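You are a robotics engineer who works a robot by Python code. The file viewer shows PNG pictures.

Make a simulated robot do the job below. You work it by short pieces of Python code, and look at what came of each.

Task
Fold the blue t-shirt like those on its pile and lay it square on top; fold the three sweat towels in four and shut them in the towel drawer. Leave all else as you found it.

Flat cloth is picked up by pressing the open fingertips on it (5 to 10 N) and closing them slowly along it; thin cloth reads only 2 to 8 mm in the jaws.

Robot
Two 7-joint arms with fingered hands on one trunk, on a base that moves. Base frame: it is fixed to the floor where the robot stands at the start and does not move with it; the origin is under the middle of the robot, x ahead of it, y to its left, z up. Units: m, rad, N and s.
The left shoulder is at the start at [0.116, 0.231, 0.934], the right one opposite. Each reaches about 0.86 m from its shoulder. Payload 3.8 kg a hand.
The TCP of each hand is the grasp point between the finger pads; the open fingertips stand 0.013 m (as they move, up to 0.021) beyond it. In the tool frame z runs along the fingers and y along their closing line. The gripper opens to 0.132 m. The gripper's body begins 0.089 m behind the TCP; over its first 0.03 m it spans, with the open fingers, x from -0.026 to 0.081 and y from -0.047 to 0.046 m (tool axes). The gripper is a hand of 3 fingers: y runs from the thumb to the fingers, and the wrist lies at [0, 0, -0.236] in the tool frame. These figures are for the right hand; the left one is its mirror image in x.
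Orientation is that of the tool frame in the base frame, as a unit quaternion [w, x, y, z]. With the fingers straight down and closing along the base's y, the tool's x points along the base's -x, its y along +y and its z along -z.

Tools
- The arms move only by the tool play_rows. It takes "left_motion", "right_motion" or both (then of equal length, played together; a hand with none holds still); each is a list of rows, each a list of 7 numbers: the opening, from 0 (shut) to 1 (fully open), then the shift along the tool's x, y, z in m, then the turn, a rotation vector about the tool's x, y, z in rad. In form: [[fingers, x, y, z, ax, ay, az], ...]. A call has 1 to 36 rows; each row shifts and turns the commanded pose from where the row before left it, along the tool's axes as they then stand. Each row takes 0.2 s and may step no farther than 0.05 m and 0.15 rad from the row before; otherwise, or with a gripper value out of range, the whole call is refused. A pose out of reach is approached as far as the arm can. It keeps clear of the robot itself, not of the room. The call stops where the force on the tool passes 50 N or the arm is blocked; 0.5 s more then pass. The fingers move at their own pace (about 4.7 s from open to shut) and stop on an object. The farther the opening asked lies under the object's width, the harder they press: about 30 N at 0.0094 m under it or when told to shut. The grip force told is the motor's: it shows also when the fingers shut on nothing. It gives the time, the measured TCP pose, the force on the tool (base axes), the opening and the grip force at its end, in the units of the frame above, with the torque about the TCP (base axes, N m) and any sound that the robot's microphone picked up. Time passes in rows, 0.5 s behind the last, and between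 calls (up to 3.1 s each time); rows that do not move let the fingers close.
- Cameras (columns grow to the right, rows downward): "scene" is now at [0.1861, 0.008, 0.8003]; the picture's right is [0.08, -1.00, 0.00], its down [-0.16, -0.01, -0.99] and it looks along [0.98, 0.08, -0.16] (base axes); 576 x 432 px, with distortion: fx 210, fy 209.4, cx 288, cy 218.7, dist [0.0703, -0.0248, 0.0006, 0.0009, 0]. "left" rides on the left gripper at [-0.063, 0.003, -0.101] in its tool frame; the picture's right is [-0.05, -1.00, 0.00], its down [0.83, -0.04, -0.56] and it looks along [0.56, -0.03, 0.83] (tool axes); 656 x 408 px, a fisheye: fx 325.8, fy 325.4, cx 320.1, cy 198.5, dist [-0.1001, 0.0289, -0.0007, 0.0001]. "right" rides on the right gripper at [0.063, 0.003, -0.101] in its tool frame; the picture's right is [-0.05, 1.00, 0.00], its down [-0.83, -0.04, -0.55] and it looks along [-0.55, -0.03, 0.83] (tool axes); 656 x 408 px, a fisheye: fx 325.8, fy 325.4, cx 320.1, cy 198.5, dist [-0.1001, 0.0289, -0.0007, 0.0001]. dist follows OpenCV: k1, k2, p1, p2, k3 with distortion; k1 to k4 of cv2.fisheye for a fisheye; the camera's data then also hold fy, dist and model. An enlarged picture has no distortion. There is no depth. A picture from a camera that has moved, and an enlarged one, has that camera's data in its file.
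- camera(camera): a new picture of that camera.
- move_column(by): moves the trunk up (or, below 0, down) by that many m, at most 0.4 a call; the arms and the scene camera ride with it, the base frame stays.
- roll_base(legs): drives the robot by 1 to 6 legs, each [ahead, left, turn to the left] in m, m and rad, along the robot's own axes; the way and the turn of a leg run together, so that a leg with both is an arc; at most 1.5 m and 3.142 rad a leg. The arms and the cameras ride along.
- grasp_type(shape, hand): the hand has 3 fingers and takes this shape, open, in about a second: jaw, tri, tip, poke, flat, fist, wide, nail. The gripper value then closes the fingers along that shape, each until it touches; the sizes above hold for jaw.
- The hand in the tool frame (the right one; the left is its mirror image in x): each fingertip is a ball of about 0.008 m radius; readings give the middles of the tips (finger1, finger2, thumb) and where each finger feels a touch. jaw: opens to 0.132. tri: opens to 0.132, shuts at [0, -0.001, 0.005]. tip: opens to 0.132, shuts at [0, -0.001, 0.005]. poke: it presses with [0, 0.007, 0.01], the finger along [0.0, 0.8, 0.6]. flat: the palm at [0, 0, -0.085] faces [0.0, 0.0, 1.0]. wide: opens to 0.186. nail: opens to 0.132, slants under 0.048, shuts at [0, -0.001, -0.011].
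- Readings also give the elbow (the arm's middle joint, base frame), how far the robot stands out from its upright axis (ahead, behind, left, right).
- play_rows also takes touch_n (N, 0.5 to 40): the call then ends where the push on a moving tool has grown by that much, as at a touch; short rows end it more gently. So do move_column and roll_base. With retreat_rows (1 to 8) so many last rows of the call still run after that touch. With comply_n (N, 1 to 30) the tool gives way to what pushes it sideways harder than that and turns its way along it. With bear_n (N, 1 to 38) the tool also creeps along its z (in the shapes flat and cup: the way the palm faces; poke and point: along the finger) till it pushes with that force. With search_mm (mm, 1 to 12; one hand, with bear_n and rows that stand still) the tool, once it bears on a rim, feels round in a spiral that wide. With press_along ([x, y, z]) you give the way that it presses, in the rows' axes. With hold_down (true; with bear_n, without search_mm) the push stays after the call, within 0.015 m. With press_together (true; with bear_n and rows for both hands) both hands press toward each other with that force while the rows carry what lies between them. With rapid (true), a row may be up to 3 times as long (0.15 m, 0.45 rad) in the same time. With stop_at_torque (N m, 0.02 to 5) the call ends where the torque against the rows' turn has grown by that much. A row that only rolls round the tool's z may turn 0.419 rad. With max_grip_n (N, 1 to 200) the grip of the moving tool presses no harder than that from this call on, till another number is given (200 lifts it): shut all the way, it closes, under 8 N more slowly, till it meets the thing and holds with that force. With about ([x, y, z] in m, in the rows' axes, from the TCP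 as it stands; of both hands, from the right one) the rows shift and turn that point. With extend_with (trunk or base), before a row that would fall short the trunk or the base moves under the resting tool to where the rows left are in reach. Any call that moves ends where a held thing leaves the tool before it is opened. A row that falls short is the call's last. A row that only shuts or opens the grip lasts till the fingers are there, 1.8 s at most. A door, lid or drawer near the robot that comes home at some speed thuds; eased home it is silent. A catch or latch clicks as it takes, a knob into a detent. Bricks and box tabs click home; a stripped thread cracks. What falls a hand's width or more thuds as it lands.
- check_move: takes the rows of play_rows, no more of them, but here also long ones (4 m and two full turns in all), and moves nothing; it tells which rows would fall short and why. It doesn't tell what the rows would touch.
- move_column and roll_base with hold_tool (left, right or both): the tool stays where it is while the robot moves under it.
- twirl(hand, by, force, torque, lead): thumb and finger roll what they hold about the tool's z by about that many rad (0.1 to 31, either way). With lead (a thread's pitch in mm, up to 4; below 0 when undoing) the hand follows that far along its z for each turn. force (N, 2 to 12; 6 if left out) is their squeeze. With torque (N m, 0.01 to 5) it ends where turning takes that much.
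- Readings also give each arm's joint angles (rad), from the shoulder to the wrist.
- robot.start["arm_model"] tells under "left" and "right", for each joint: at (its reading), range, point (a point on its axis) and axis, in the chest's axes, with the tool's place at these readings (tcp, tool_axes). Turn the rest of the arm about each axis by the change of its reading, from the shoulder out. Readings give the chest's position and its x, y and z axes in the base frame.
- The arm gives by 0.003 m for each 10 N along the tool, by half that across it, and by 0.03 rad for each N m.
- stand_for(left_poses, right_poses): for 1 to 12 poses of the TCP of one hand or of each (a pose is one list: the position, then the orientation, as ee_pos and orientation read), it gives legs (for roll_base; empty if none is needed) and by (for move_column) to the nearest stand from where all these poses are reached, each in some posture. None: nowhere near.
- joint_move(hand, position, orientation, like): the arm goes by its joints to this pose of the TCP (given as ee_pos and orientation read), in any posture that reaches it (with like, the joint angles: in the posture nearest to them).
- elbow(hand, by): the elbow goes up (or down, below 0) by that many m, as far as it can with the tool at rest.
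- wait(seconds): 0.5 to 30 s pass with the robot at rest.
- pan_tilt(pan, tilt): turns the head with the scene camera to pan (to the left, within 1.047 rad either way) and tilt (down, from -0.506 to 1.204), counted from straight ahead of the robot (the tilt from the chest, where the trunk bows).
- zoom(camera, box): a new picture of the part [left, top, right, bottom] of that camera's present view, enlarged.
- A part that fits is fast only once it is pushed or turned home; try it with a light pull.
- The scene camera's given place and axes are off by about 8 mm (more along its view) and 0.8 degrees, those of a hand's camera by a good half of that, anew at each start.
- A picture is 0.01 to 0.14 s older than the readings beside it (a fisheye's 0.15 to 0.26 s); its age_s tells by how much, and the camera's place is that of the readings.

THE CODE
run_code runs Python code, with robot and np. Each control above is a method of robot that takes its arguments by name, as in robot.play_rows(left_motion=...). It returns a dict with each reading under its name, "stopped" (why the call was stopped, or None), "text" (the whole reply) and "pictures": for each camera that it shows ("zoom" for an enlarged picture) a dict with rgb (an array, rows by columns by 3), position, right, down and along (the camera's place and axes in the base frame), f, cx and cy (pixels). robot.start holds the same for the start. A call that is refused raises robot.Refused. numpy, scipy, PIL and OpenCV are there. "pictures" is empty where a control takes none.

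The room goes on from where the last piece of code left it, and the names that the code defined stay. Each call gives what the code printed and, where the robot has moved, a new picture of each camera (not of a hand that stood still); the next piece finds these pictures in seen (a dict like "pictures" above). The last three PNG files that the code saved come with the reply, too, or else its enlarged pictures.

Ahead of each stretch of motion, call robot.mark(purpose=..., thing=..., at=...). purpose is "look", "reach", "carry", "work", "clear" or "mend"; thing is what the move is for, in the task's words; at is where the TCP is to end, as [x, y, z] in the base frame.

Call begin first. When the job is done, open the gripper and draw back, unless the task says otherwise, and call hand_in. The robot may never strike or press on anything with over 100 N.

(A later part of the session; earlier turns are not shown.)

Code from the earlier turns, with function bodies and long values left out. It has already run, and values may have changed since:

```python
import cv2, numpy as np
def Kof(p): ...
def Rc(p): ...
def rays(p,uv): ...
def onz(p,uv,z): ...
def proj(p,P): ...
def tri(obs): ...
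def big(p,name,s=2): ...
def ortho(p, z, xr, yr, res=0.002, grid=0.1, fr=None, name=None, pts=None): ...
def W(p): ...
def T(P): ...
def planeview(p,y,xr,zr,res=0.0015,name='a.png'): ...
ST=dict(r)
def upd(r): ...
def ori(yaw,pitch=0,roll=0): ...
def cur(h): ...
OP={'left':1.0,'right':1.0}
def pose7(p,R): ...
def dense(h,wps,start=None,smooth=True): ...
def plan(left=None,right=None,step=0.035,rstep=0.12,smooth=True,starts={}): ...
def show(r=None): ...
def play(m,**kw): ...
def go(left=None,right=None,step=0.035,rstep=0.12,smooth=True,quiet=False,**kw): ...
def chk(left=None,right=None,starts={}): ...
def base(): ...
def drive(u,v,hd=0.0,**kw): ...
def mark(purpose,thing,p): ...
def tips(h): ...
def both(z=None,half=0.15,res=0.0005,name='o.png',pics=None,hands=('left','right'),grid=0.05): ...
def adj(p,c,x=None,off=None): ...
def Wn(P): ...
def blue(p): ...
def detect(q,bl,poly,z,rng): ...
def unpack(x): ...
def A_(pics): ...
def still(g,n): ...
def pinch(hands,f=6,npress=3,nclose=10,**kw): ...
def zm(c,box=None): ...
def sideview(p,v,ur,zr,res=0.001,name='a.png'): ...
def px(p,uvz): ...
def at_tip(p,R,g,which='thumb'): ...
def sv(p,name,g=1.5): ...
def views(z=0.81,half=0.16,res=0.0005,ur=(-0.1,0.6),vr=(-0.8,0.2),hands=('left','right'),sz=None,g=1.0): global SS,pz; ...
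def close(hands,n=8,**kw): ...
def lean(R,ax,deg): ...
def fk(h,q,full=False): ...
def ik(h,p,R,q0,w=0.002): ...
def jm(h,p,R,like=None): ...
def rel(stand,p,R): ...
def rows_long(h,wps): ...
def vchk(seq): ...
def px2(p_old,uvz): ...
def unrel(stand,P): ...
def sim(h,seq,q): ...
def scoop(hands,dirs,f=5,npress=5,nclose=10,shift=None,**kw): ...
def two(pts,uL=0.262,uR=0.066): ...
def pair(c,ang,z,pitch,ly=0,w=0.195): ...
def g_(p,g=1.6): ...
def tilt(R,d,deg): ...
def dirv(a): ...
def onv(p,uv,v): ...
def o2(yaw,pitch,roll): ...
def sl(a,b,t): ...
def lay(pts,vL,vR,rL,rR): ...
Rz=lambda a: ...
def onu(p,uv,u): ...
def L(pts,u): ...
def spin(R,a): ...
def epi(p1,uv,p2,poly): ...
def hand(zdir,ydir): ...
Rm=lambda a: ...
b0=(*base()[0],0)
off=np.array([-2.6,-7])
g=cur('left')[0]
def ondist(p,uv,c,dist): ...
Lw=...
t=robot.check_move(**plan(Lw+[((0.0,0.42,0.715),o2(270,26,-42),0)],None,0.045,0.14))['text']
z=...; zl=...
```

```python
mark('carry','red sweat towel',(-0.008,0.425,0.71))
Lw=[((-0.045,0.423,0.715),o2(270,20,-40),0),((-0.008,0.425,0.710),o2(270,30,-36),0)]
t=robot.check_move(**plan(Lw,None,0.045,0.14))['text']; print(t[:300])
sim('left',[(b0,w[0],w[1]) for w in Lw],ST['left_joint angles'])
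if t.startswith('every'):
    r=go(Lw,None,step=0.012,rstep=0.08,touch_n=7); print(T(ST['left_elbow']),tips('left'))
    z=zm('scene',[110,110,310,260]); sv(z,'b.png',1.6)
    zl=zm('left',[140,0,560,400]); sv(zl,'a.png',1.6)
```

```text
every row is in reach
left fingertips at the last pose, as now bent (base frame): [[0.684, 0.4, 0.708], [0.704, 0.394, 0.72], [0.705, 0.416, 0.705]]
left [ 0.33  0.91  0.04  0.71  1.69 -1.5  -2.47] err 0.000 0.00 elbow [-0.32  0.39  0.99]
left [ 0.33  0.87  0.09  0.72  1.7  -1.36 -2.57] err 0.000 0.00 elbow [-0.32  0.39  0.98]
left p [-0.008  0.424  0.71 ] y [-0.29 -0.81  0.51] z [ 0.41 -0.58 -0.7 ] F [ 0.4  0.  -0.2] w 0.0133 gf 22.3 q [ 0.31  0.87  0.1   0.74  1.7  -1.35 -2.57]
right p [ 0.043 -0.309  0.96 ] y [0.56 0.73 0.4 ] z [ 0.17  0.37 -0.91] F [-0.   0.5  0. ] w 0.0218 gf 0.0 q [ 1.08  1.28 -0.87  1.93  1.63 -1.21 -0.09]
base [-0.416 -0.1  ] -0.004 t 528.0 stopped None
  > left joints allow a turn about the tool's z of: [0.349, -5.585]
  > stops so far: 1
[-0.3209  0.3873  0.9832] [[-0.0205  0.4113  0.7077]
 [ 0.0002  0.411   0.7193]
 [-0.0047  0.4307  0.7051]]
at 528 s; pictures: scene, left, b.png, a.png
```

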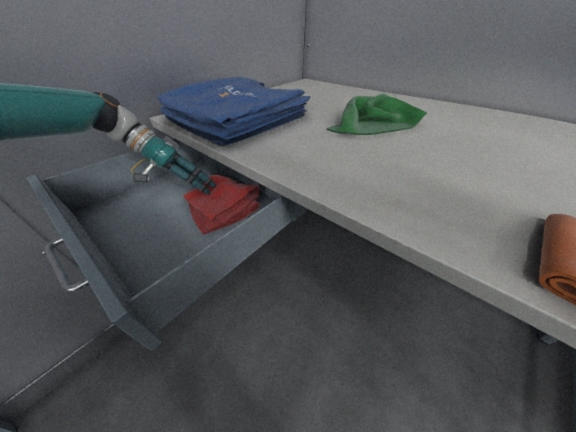

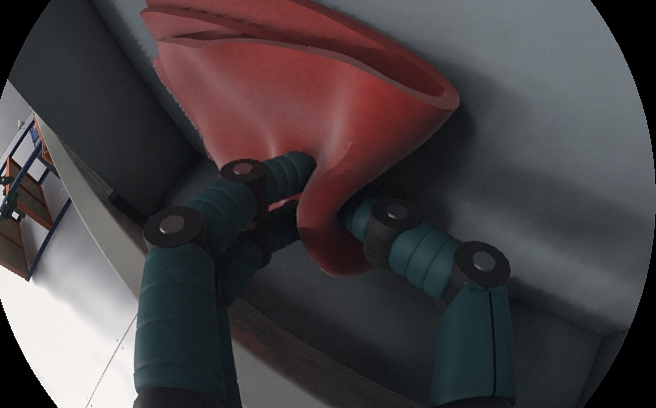

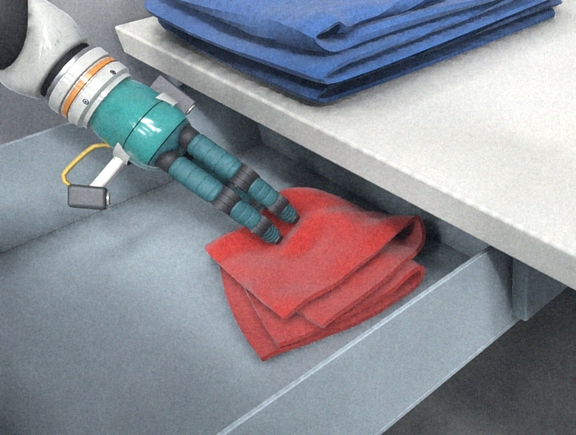

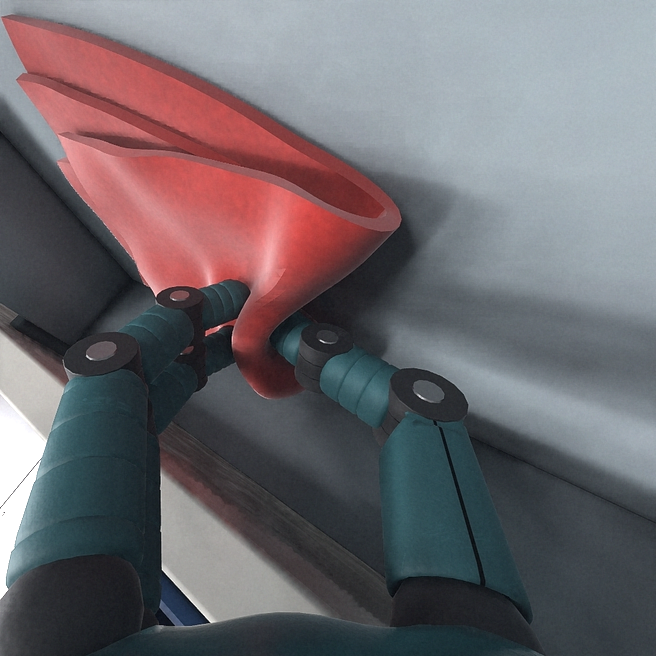

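```python
mark('clear','red sweat towel',(-0.10,0.40,0.86))
p,R=cur('left')
rows=[[0.26,0,0,0,0,0,0]]*5
OP['left']=0.26
Lw=[((-0.016,0.455,0.712),o2(270,30,-30),0.26),((-0.035,0.48,0.73),o2(270,28,-24),0.26),((-0.08,0.465,0.80),o2(270,18,-18),0.26),((-0.10,0.40,0.87),o2(270,8,-15),0.3)]
rows+=plan(Lw,None,0.018,0.12)['left_motion']
t=robot.check_move(left_motion=rows)['text']; print(t[:300])
if t.startswith('every'):
    r=play({'left_motion':rows}); show(r)
    z=zm('scene',[150,140,310,260]); sv(z,'b.png',1.7)
    views(z=0.70,half=0.2,ur=(-0.3,0.15),vr=(0.15,0.65),hands=('left',),g=1.7,sz=0.70)
else: OP['left']=0
```

```text
every row is in reach
left fingertips at the last pose, as now bent (base frame): [[0.59, 0.403, 0.868], [0.613, 0.396, 0.87], [0.608, 0.42, 0.867]]
left p [-0.1    0.401  0.87 ] y [-0.04 -0.97  0.26] z [ 0.13 -0.26 -0.96] F [ 0.1 -0.5 -0.3] w 0.039 gf 0.0 q [-0.21  1.37  0.23  1.78  1.63 -1.35 -1.52]
right p [ 0.044 -0.309  0.96 ] y [0.56 0.73 0.4 ] z [ 0.17  0.37 -0.91] F [-0.2  0.6  0. ] w 0.0218 gf 0.1 q [ 1.08  1.28 -0.87  1.93  1.63 -1.21 -0.09]
base [-0.416 -0.1  ] -0.004 t 533.4 stopped None
  > left joints allow a turn about the tool's z of: [1.396, -4.712]
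  > stops so far: 1
at 533 s; pictures: scene, left, b.png, o1.png, o.png
```

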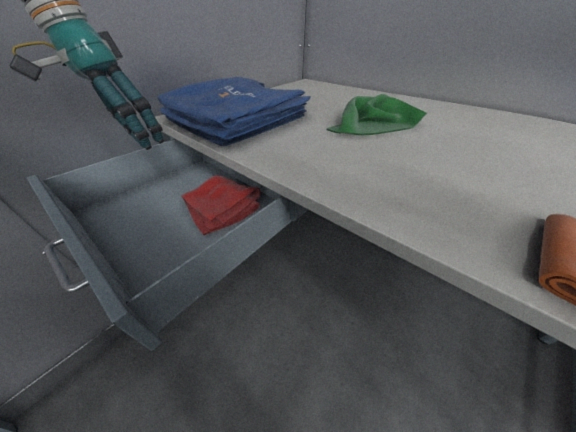

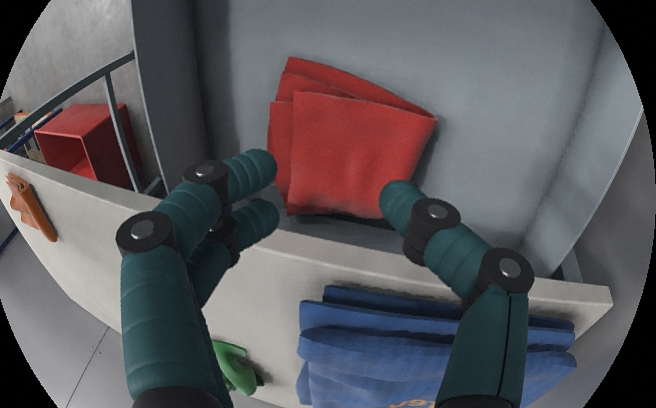

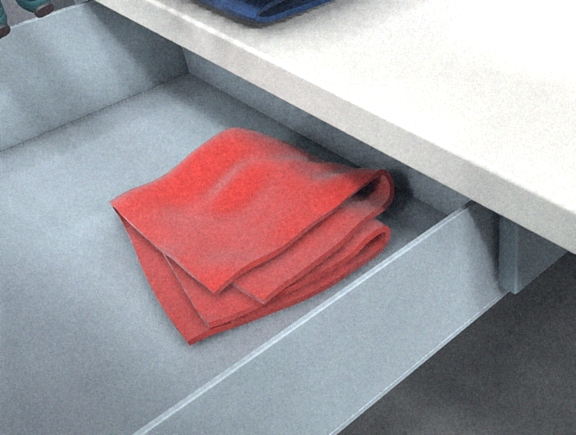

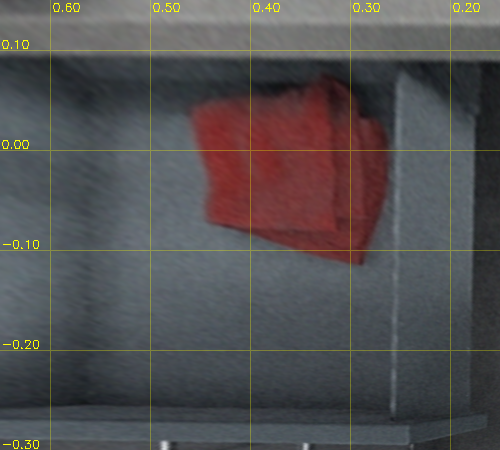

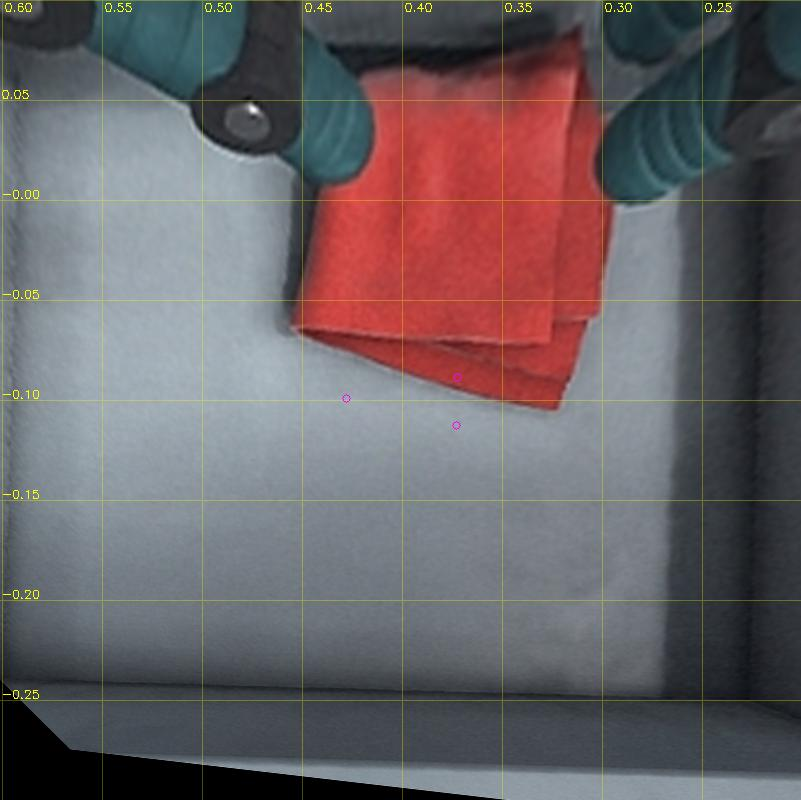

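```python
Rg=Rz(-5)*ori(90,0,-12)
mark('reach','orange sweat towel',(0.105,-0.178,0.822))
Lw=[((-0.03,0.25,0.91),o2(315,10,-15),0.36),((0.06,0.03,0.915),o2(380,5,-15),0.36),((0.105,-0.17,0.882),Rg,0.36)]
more=[((0.105,-0.178,0.815),Rg,0.36),((0.09,-0.15,0.93),ori(88,0,-35),0),((-0.02,0.1,0.94),ori(90,0,-45),0),((-0.165,0.30,0.86),ori(90,0,-50),0),((-0.168,0.33,0.77),ori(90,0,-50),0),((-0.168,0.36,0.715),ori(90,0,-42),0),((-0.168,0.42,0.72),ori(90,0,-35),0)]
sim('left',[(b0,w[0],w[1]) for w in Lw+more],ST['left_joint angles'])
print(vchk([(b0,(w[0],w[1]),None) for w in Lw+more])[:300])
print(robot.check_move(**plan(Lw+more[:1],None,0.045,0.14))['text'][:300])
```

```text
left [ 0.32  1.19 -0.07  2.02  1.41 -1.54 -0.24] err 0.000 0.00 elbow [-0.33  0.44  1.07]
left [ 0.87  0.53 -0.37  1.75  1.01 -1.89  1.17] err 0.000 0.00 elbow [-0.16  0.26  1.  ]
left [ 1.21 -0.01 -0.41  0.99  0.68 -1.76  2.25] err 0.000 0.00 elbow [-0.12  0.06  1.04]
left [ 1.17 -0.06 -0.45  0.84  0.64 -1.6   2.19] err 0.000 0.00 elbow [-0.13  0.05  1.03]
left [ 0.98  0.07 -0.19  1.38  0.86 -1.77  2.27] err 0.000 0.00 elbow [-0.14  0.11  0.99]
left [ 0.51  0.46  0.22  1.89  1.38 -2.01  2.2 ] err 0.000 0.00 elbow [-0.26  0.28  0.93]
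left [-0.04  0.72  0.54  1.71  1.66 -2.01  1.6 ] err 0.000 0.00 elbow [-0.43  0.37  0.95]
left [-0.02  0.7   0.44  1.4   1.52 -1.92  1.28] err 0.000 0.00 elbow [-0.43  0.36  0.94]
left [-0.    0.72  0.37  1.28  1.38 -1.8   1.14] err 0.000 0.00 elbow [-0.42  0.37  0.94]
left [ 0.02  0.82  0.38  1.18  1.33 -1.78  1.06] err 0.000 0.00 elbow [-0.41  0.39  0.97]
every row is in reach
every row is in reach
left fingertips at the last pose, as now bent (base frame): [[0.661, -0.181, 0.806], [0.639, -0.172, 0.805], [0.63, -0.228, 0.818]]
at 533 s; pictures: scene
```

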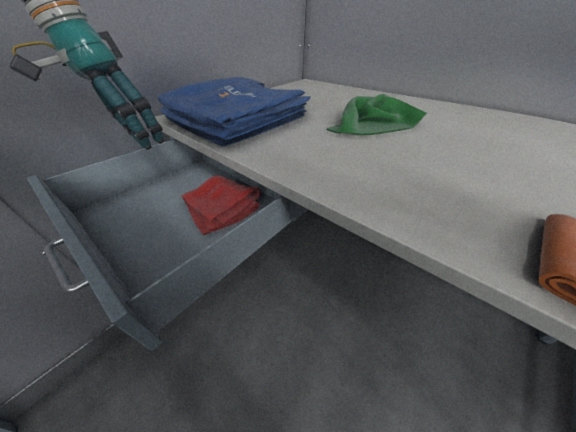

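```python
r=go(Lw,None,step=0.04,rstep=0.14); print(T(ST['left_elbow']))
views(z=0.818,half=0.16,ur=(-0.1,0.35),vr=(-0.45,0.25),hands=('left',),g=1.2)
```

```text
left p [ 0.104 -0.171  0.883] y [ 0.08  0.97 -0.21] z [-0.02 -0.21 -0.98] F [-0.1  0.1  0. ] w 0.0472 gf 0.1 q [ 1.26  0.1  -0.62  1.02  0.92 -1.68  2.36]
right p [ 0.044 -0.309  0.96 ] y [0.56 0.73 0.4 ] z [ 0.17  0.37 -0.91] F [ 0.2  0.6 -0.4] w 0.0218 gf 0.0 q [ 1.08  1.28 -0.87  1.93  1.63 -1.21 -0.08]
base [-0.416 -0.1  ] -0.004 t 538.4 stopped None
  > left joints allow a turn about the tool's z of: [5.411, -0.698]
  > stops so far: 1
[-0.1018  0.0841  1.0602]
at 538 s; pictures: scene, left, o1.png, o.png
```

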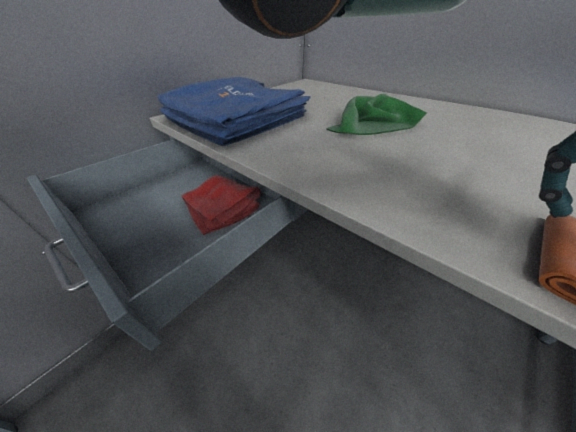

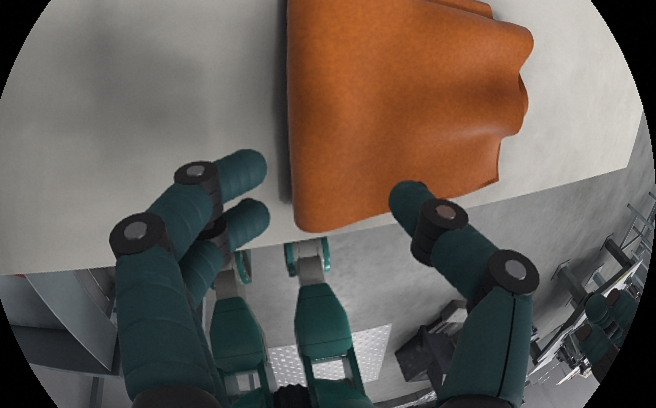

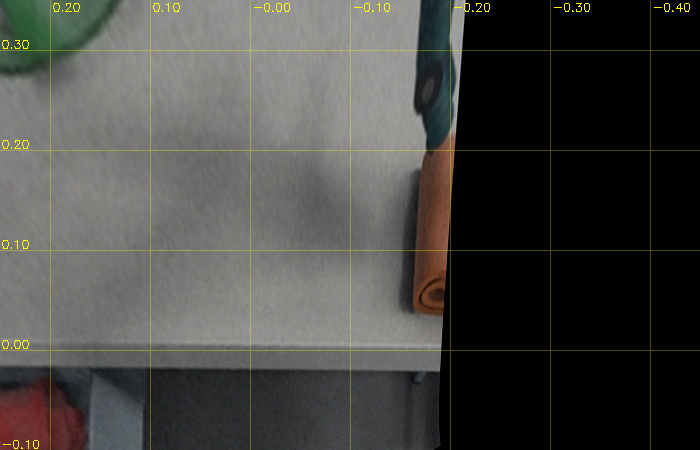

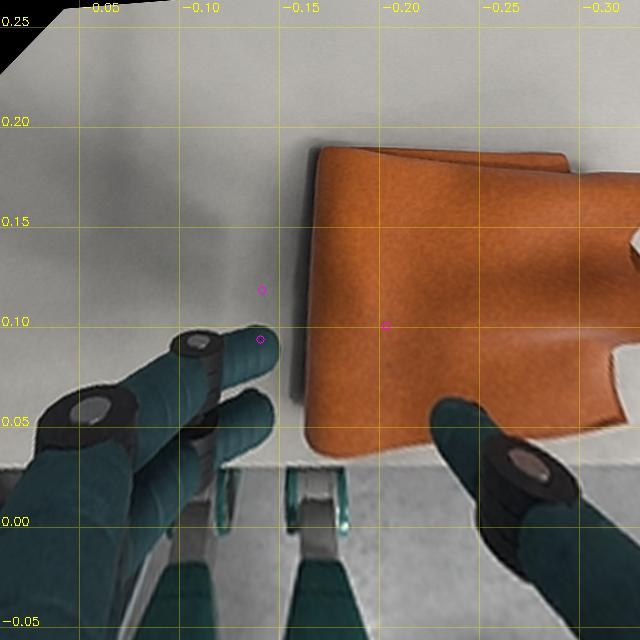

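```python
Rg=Rz(-3)*ori(90,0,-12)
r=go([((0.116,-0.183,0.855),Rg,0.36),((0.116,-0.184,0.829),Rg,0.36)],None,step=0.015,quiet=True); print(ST['left_wrist_force'],tips('left'))
r=scoop(['left'],[(-0.05,-0.998,0)],f=6,npress=4,nclose=11,shift=0.018,max_grip_n=14)
print(tips('left'))
z=zm('left',[120,0,560,340]); sv(z,'a.png',1.3)
z=zm('right',[330,0,640,230]); sv(z,'b.png',1.2)
```

```text
[0.1, -0.3, 0.0] [[ 0.1298 -0.1546  0.8176]
 [ 0.1057 -0.1542  0.8178]
 [ 0.1135 -0.2172  0.8311]]
left p [ 0.115 -0.204  0.821] y [ 0.06  0.98 -0.21] z [-0.01 -0.21 -0.98] F [0.  1.4 5.1] w 0.0207 gf 13.7 q [ 1.31 -0.05 -0.64  0.66  0.86 -1.46  2.26]
right p [ 0.043 -0.309  0.96 ] y [0.56 0.73 0.4 ] z [ 0.17  0.37 -0.91] F [0.  0.6 0. ] w 0.0218 gf 0.1 q [ 1.08  1.28 -0.87  1.93  1.63 -1.21 -0.09]
base [-0.416 -0.1  ] -0.004 t 543.3 stopped None
  > left_mean force: [0.68, 1.03, 4.91]
  > right_mean force: [0.16, 0.34, -0.06]
  > left joints allow a turn about the tool's z of: [5.236, -0.873]
  > stops so far: 1
[[ 0.1285 -0.1908  0.8135]
 [ 0.1043 -0.1902  0.8156]
 [ 0.1139 -0.2175  0.8222]]
at 543 s; pictures: scene, left, a.png, b.png
```

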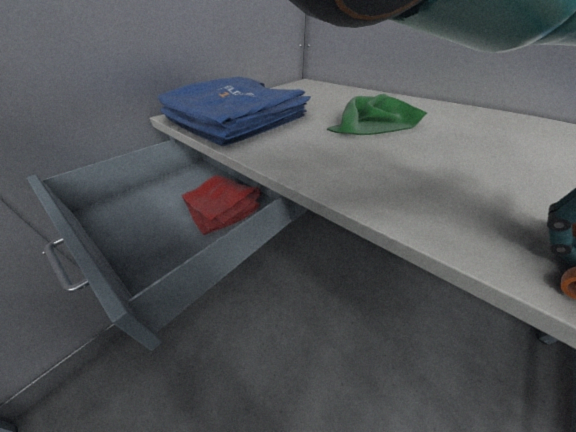

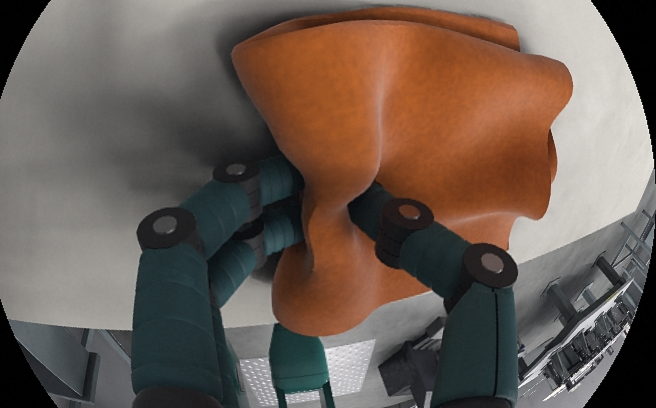

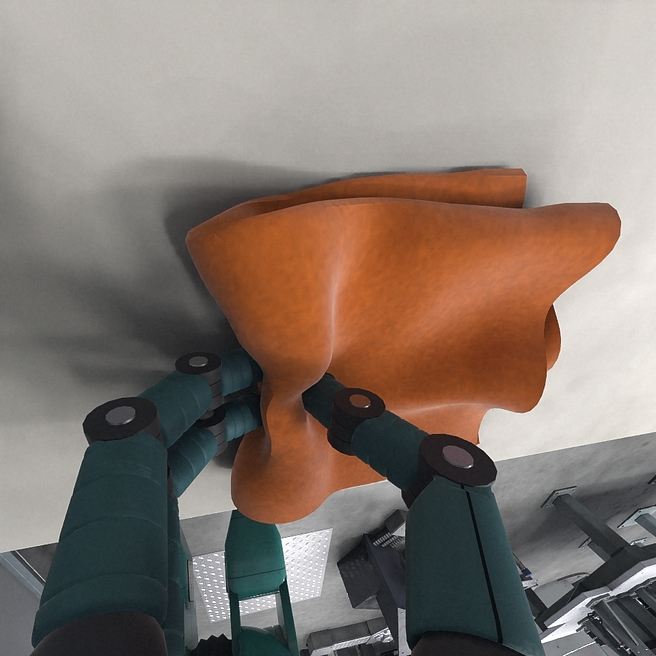

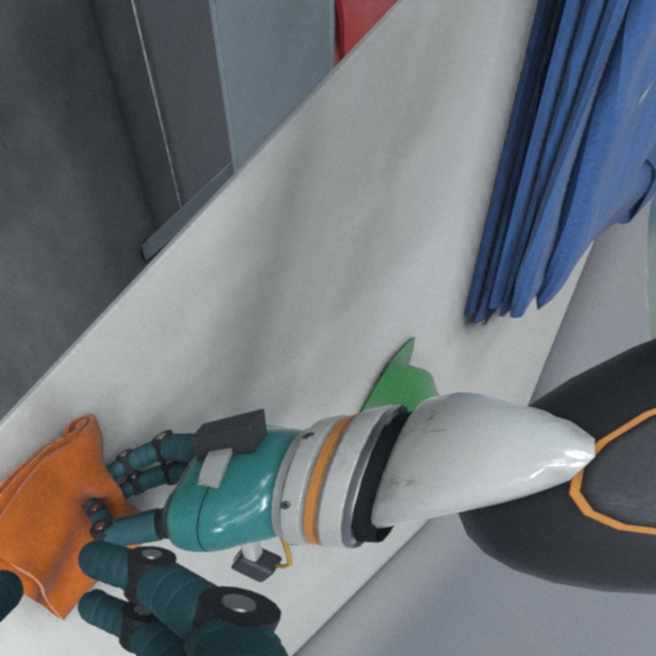

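```python
mark('carry','orange sweat towel',(-0.168,0.31,0.85))
Lw=[((0.11,-0.185,0.865),Rz(-3)*ori(90,0,-30),0),((0.08,-0.10,0.935),ori(89,0,-48),0),((-0.03,0.12,0.935),ori(90,0,-52),0),((-0.14,0.28,0.905),ori(90,0,-55),0),((-0.168,0.31,0.85),ori(90,0,-55),0)]
more=[((-0.168,0.33,0.77),ori(90,0,-52),0),((-0.168,0.36,0.715),ori(90,0,-45),0),((-0.168,0.42,0.72),ori(90,0,-35),0)]
t=robot.check_move(**plan(Lw+more,None,0.045,0.14))['text']; print(t[:300])
if t.startswith('every'):
    r=go(Lw,None,step=0.026); print(T(ST['left_elbow']))
    z=zm('scene',[40,110,280,330]); sv(z,'b.png',1.6)
    zl=zm('left',[140,0,560,400]); sv(zl,'a.png',1.5)
```

```text
every row is in reach
left fingertips at the last pose, as now bent (base frame): [[0.556, 0.455, 0.705], [0.533, 0.462, 0.707], [0.538, 0.437, 0.724]]
left p [-0.171  0.309  0.847] y [-0.    0.57 -0.82] z [-0.   -0.82 -0.57] F [ 0.3 -0.1 -0.5] w 0.016 gf 13.8 q [-0.18  0.96  0.32  1.59  1.95 -1.73  1.43]
right p [ 0.044 -0.309  0.96 ] y [0.56 0.73 0.4 ] z [ 0.17  0.37 -0.91] F [-0.2  0.6  0. ] w 0.0218 gf 0.0 q [ 1.08  1.28 -0.86  1.93  1.63 -1.21 -0.08]
base [-0.416 -0.1  ] -0.004 t 549.2 stopped None
  > left joints allow a turn about the tool's z of: [4.363, -2.094]
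  > stops so far: 1
[-0.4562  0.4152  1.0052]
at 549 s; pictures: scene, left, b.png, a.png
```

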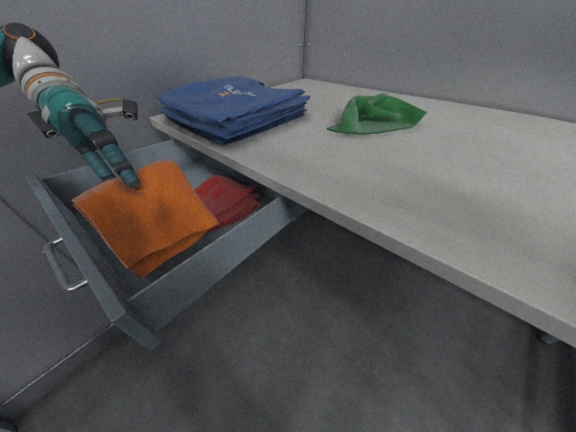

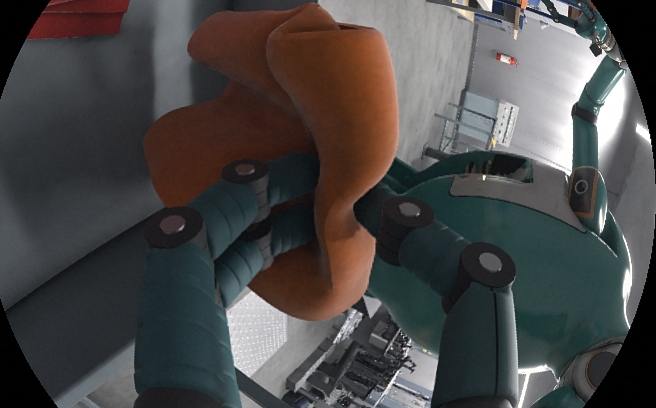

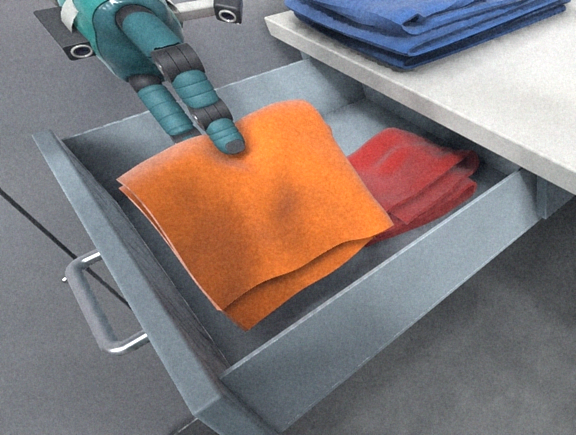

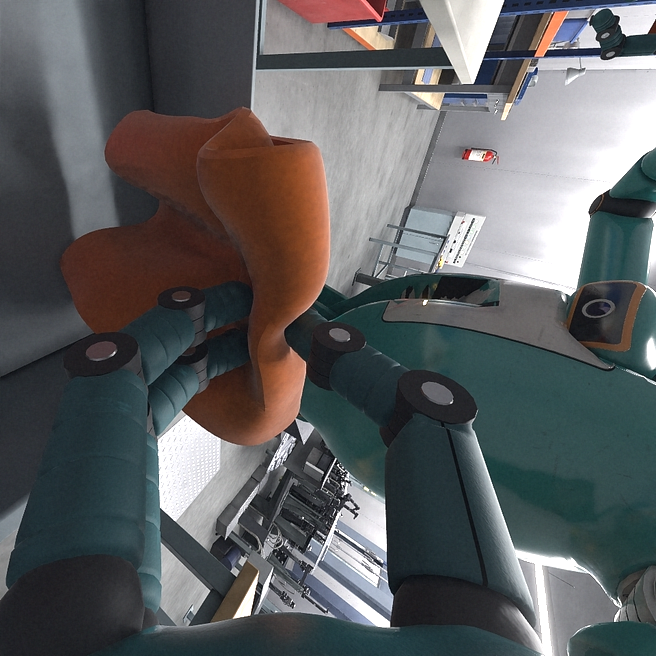

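```python
g=cur('left')[0]
for uv in [(65,262),(90,235),(95,330),(160,205),(108,160),(130,115)]:
    print(uv,[np.round(ondist(zl,uv,g,dd),3) for dd in (0.10,0.12)])
off=np.array([-2.4,-6.4])
for uv in [(247,330),(222,310),(393,226),(118,181),(300,101)]:
    d=rays(z,np.array(uv)+off)[0]; o=np.array(z['position']); a=np.ravel(T(o)); d=np.ravel(T(o+d))-a
    dd=0.14 if uv[1]>200 else 0.08
    b=d@(a-g); t=-b-np.sqrt(max(b*b-((a-g)@(a-g)-dd**2),0)); print(uv,np.round(a+t*d,3))
```

```text
(65, 262) [array([-0.162,  0.33 ,  0.75 ]), array([-0.171,  0.321,  0.728])]
(90, 235) [array([-0.153,  0.315,  0.749]), array([-0.16 ,  0.304,  0.728])]
(95, 330) [array([-0.201,  0.328,  0.754]), array([-0.213,  0.32 ,  0.735])]
(160, 205) [array([-0.143,  0.276,  0.757]), array([-0.148,  0.262,  0.739])]
(108, 160) [array([-0.119,  0.306,  0.761]), array([-0.122,  0.291,  0.739])]
(130, 115) [array([-0.102,  0.3  ,  0.774]), array([-0.102,  0.284,  0.752])]
(247, 330) [-0.234  0.194  0.798]
(222, 310) [-0.237  0.187  0.828]
(393, 226) [-0.133  0.176  0.822]
(118, 181) [-0.235  0.271  0.874]
(300, 101) [-0.132  0.252  0.888]
at 549 s; pictures: none, as the robot has not moved
```

```python
mark('carry','orange sweat towel',(-0.165,0.368,0.72))
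Lw=[((-0.166,0.235,0.825),ori(90,0,-58),0),((-0.165,0.245,0.795),ori(90,0,-58),0),((-0.165,0.295,0.772),ori(90,0,-57),0),((-0.165,0.34,0.745),ori(90,0,-54),0),((-0.165,0.368,0.724),ori(90,0,-50),0)]
t=robot.check_move(**plan(Lw,None,0.045,0.14))['text']; print(t[:300])
if t.startswith('every'):
    r=go(Lw,None,step=0.016); print(T(ST['left_elbow']),tips('left'))
    z=zm('scene',[50,130,270,310]); sv(z,'b.png',1.6)
    zl=zm('left',[140,0,560,400]); sv(zl,'a.png',1.5)
```

```text
every row is in reach
left fingertips at the last pose, as now bent (base frame): [[0.547, 0.4, 0.713], [0.524, 0.406, 0.714], [0.53, 0.386, 0.734]]
left p [-0.165  0.368  0.724] y [ 0.    0.65 -0.76] z [-0.   -0.76 -0.65] F [ 0.4 -0.1 -0.4] w 0.0152 gf 14.3 q [ 0.02  0.91  0.12  1.09  1.74 -1.7   1.04]
right p [ 0.044 -0.309  0.96 ] y [0.56 0.73 0.4 ] z [ 0.17  0.37 -0.91] F [-0.   0.5 -0.1] w 0.0218 gf 0.1 q [ 1.08  1.28 -0.86  1.93  1.63 -1.21 -0.08]
base [-0.416 -0.1  ] -0.004 t 553.1 stopped None
  > left joints allow a turn about the tool's z of: [4.014, -1.92]
  > stops so far: 1
[-0.4035  0.4022  0.9821] [[-0.1534  0.3728  0.7119]
 [-0.1768  0.3724  0.7131]
 [-0.1645  0.3546  0.733 ]]
at 553 s; pictures: scene, left, b.png, a.png
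```

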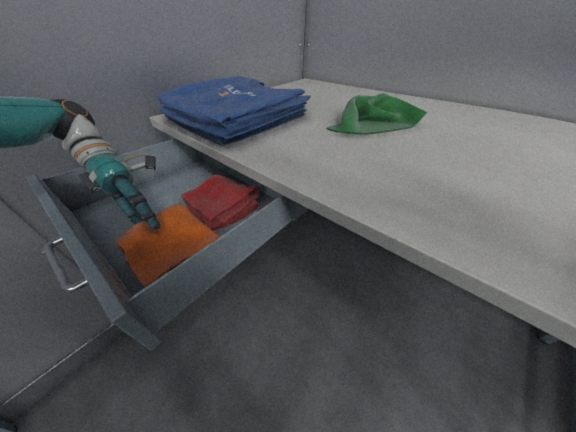

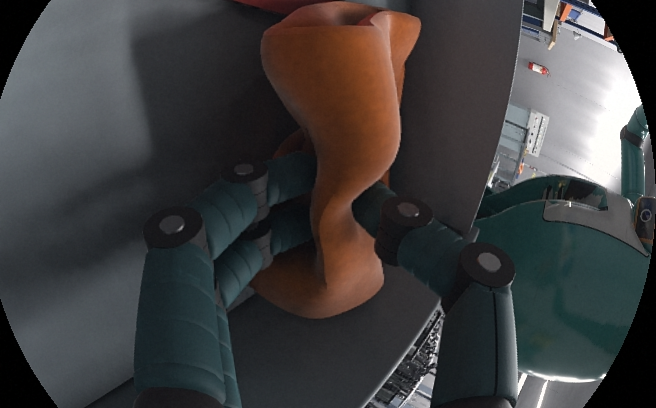

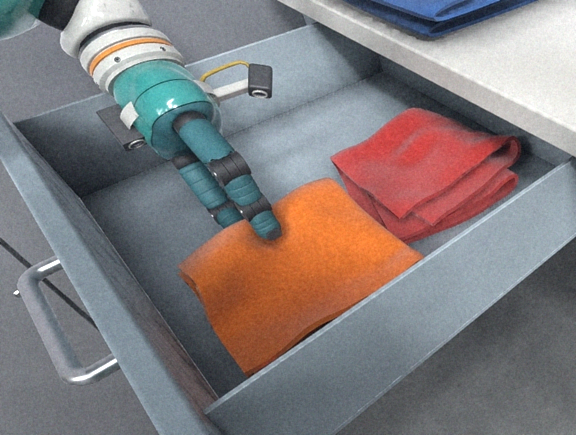

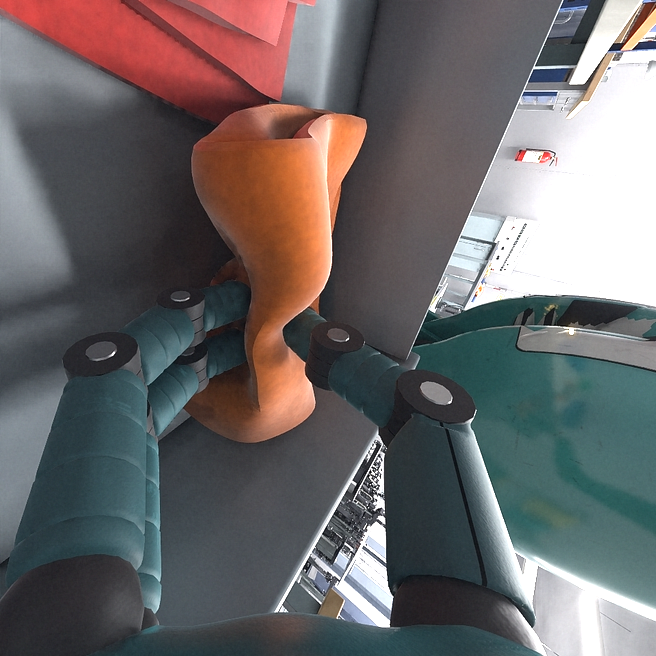

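```python
zl=zm('left',[230,70,370,210]); sv(zl,'a.png',3.0)
z=zm('scene',[100,195,230,300]); sv(z,'b.png',1.9)
```

```text
at 553 s; pictures: a.png, b.png
```

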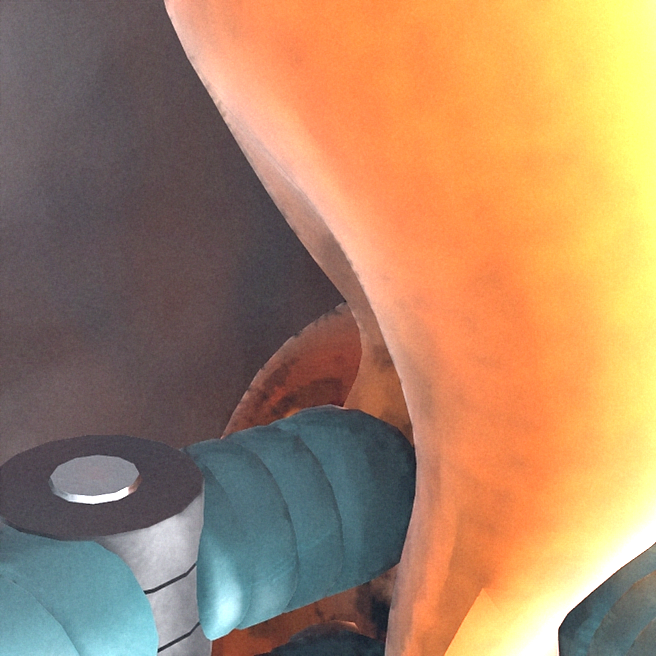

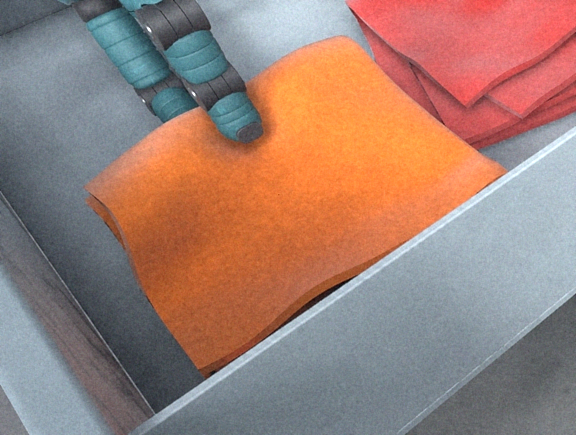

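```python
for uv in [(340,305),(280,350),(228,430),(260,640),(360,370)]: print(uv,np.round(T(onz(zl,uv,0.684))[0],3))
print(np.round(T(zl['position']),3))
```

```text
(340, 305) [-0.153  0.34   0.684]
(280, 350) [-0.156  0.349  0.684]
(228, 430) [-0.163  0.357  0.684]
(260, 640) [-0.192  0.353  0.684]
(360, 370) [-0.162  0.336  0.684]
[-0.097  0.446  0.784]
at 553 s; pictures: none, as the robot has not moved
```

```python
mark('mend','orange sweat towel',(-0.16,0.155,0.835))
Lw=[((-0.165,0.35,0.80),ori(90,0,-50),0),((-0.162,0.29,0.89),ori(90,0,-48),0),((-0.155,0.17,0.89),ori(90,0,-42),0),((-0.155,0.15,0.835),ori(90,0,-42),0)]
more=[((-0.16,0.22,0.805),ori(90,0,-52),0),((-0.165,0.29,0.775),ori(90,0,-57),0),((-0.165,0.335,0.738),ori(90,0,-55),0),((-0.165,0.37,0.72),ori(90,0,-50),0)]
t=robot.check_move(**plan(Lw+more,None,0.045,0.14))['text']; print(t[:300])
sim('left',[(b0,w[0],w[1]) for w in Lw+more],ST['left_joint angles'])
if t.startswith('every'):
    r=go(Lw,None,step=0.024); print(T(ST['left_elbow']))
    zl=zm('left',[100,0,560,400]); sv(zl,'a.png',1.6)
```

```text
every row is in reach
left fingertips at the last pose, as now bent (base frame): [[0.547, 0.402, 0.708], [0.524, 0.409, 0.709], [0.531, 0.389, 0.729]]
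left [-0.1   0.98  0.23  1.39  1.85 -1.72  1.27] err 0.000 0.00 elbow [-0.44  0.42  1.01]
left [-0.2   1.05  0.37  1.8   1.94 -1.66  1.63] err 0.000 0.00 elbow [-0.46  0.43  1.03]
left [-0.09  0.99  0.18  2.19  1.72 -1.5   2.03] err 0.000 0.00 elbow [-0.43  0.42  1.01]
left [-0.09  0.9   0.04  2.14  1.58 -1.44  1.97] err 0.000 0.00 elbow [-0.44  0.4   0.98]
left [-0.15  0.85  0.16  1.8   1.78 -1.54  1.58] err 0.000 0.00 elbow [-0.46  0.39  0.97]
left [-0.09  0.86  0.18  1.43  1.85 -1.69  1.29] err 0.000 0.00 elbow [-0.44  0.39  0.97]
left [-0.    0.88  0.13  1.17  1.8  -1.72  1.1 ] err 0.000 0.00 elbow [-0.41  0.4   0.97]
left [ 0.04  0.91  0.11  1.05  1.74 -1.71  1.02] err 0.000 0.00 elbow [-0.4   0.4   0.98]
left p [-0.155  0.15   0.836] y [ 0.    0.74 -0.68] z [ 0.   -0.68 -0.74] F [ 0.2 -0.1 -0.6] w 0.0152 gf 13.9 q [-0.11  0.94  0.02  2.13  1.61 -1.39  1.96]
right p [ 0.044 -0.309  0.96 ] y [0.56 0.73 0.4 ] z [ 0.17  0.37 -0.91] F [-0.   0.5  0.1] w 0.0218 gf 0.0 q [ 1.08  1.28 -0.87  1.93  1.63 -1.21 -0.08]
base [-0.416 -0.1  ] -0.004 t 556.7 stopped None
  > left joints allow a turn about the tool's z of: [4.887, -1.047]
  > stops so far: 1
[-0.4379  0.4067  0.991 ]
at 557 s; pictures: scene, left, a.png
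```

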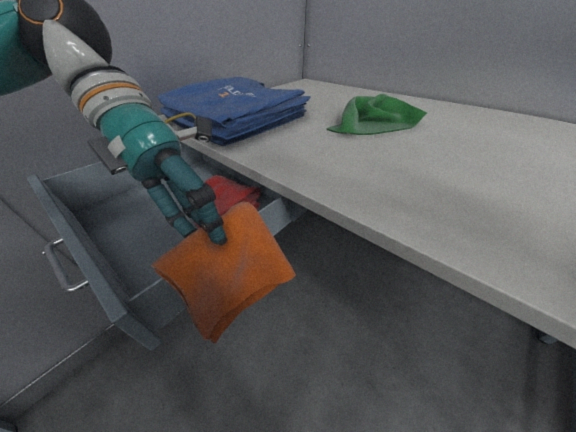

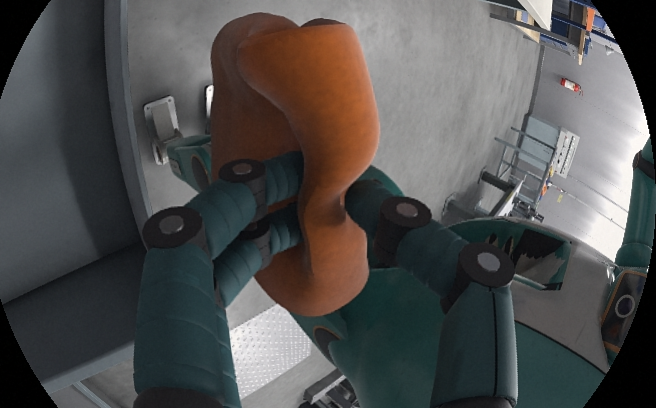

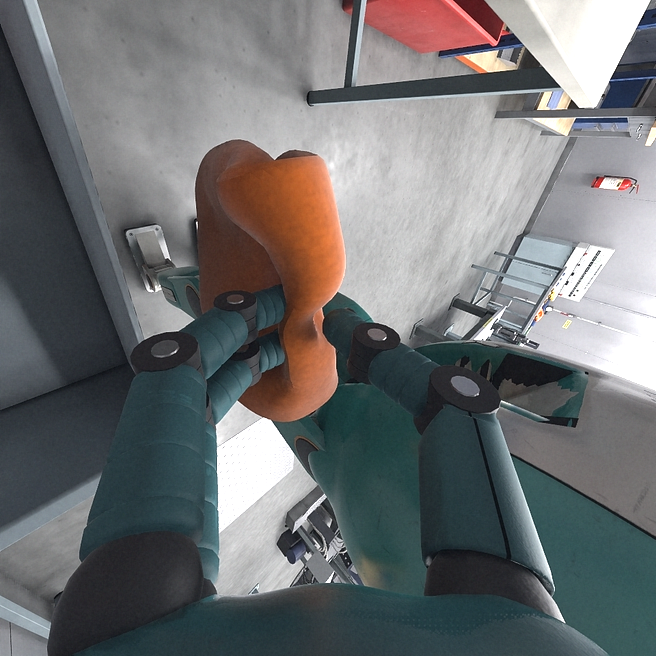

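```python
mark('carry','orange sweat towel',(-0.165,0.37,0.72))
r=go(more,None,step=0.016); print(T(ST['left_elbow']),tips('left'))
z=zm('scene',[90,185,240,300]); sv(z,'b.png',1.7)
zl=zm('left',[200,40,420,300]); sv(zl,'a.png',2.6)
```

```text
left p [-0.164  0.371  0.721] y [-0.    0.65 -0.76] z [ 0.   -0.76 -0.65] F [ 0.3 -0.  -0.5] w 0.014 gf 13.9 q [ 0.03  0.94  0.05  1.05  1.8  -1.67  1.01]
right p [ 0.044 -0.309  0.96 ] y [0.56 0.73 0.4 ] z [ 0.17  0.37 -0.91] F [-0.1  0.7 -0.1] w 0.0218 gf 0.0 q [ 1.08  1.28 -0.87  1.93  1.63 -1.21 -0.09]
base [-0.416 -0.1  ] -0.004 t 560.4 stopped None
  > left joints allow a turn about the tool's z of: [4.014, -2.094]
  > stops so far: 1
[-0.3993  0.4067  0.9889] [[-0.1517  0.3765  0.7088]
 [-0.1763  0.376   0.709 ]
 [-0.164   0.3584  0.7311]]
at 561 s; pictures: scene, left, b.png, a.png
```

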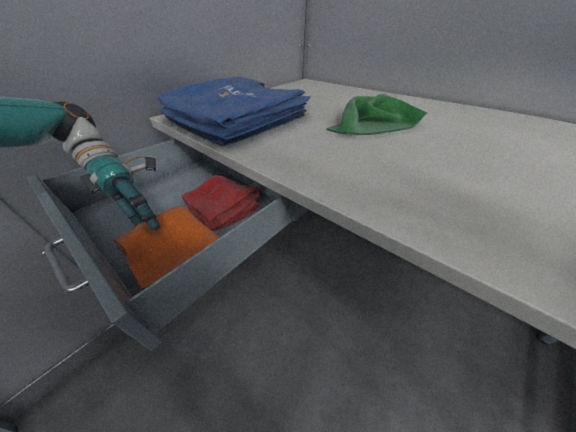

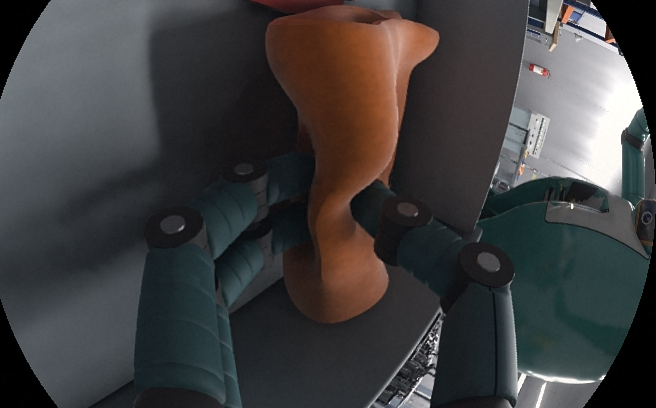

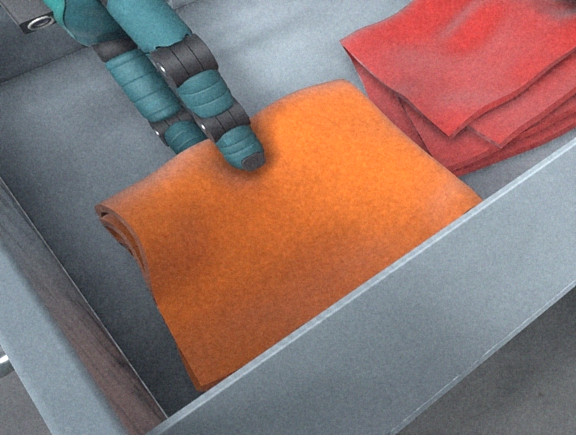

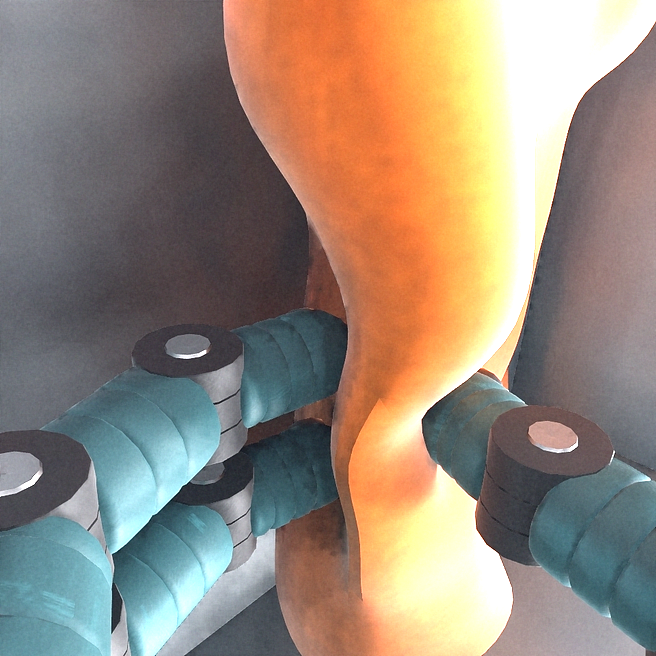

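```python
mark('clear','orange sweat towel',(-0.12,0.33,0.88))
p,R=cur('left')
rows=[[0,*map(float,R.inv().apply([0,0.005,-0.001])),0,0,0]]*2+[[0.27,0,0,0,0,0,0]]*4
OP['left']=0.27
Lw=[((-0.164,0.415,0.72),ori(90,0,-45),0.27),((-0.164,0.445,0.735),ori(90,0,-36),0.27),((-0.15,0.43,0.81),ori(90,0,-22),0.27),((-0.13,0.33,0.89),ori(80,0,-12),0.27)]
rows+=plan(Lw,None,0.018,0.12,True,{'left':(p+np.array([0,0.01,-0.002]),R)})['left_motion']
t=robot.check_move(left_motion=rows)['text']; print(t[:300])
if t.startswith('every'):
    r=play({'left_motion':rows}); show(r)
    z=zm('scene',[90,160,280,300]); sv(z,'b.png',1.7)
    views(z=0.70,half=0.2,ur=(-0.3,0.15),vr=(0.15,0.65),hands=('left',),g=1.7,sz=0.70)
else: OP['left']=0
```

```text
every row is in reach
left fingertips at the last pose, as now bent (base frame): [[0.572, 0.358, 0.884], [0.55, 0.367, 0.883], [0.549, 0.339, 0.889]]
left p [-0.131  0.329  0.89 ] y [ 0.18  0.96 -0.2 ] z [ 0.   -0.21 -0.98] F [ 0.1  0.  -0.4] w 0.0363 gf 0.0 q [-0.15  1.36  0.22  2.05  1.57 -1.52  1.77]
right p [ 0.044 -0.309  0.96 ] y [0.56 0.73 0.4 ] z [ 0.17  0.37 -0.91] F [ 0.3  0.6 -0.2] w 0.0218 gf 0.0 q [ 1.08  1.28 -0.87  1.93  1.63 -1.21 -0.09]
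base [-0.416 -0.1  ] -0.004 t 565.9 stopped None
  > left joints allow a turn about the tool's z of: [4.712, -1.222]
  > stops so far: 1
at 566 s; pictures: scene, left, b.png, o1.png, o.png
```

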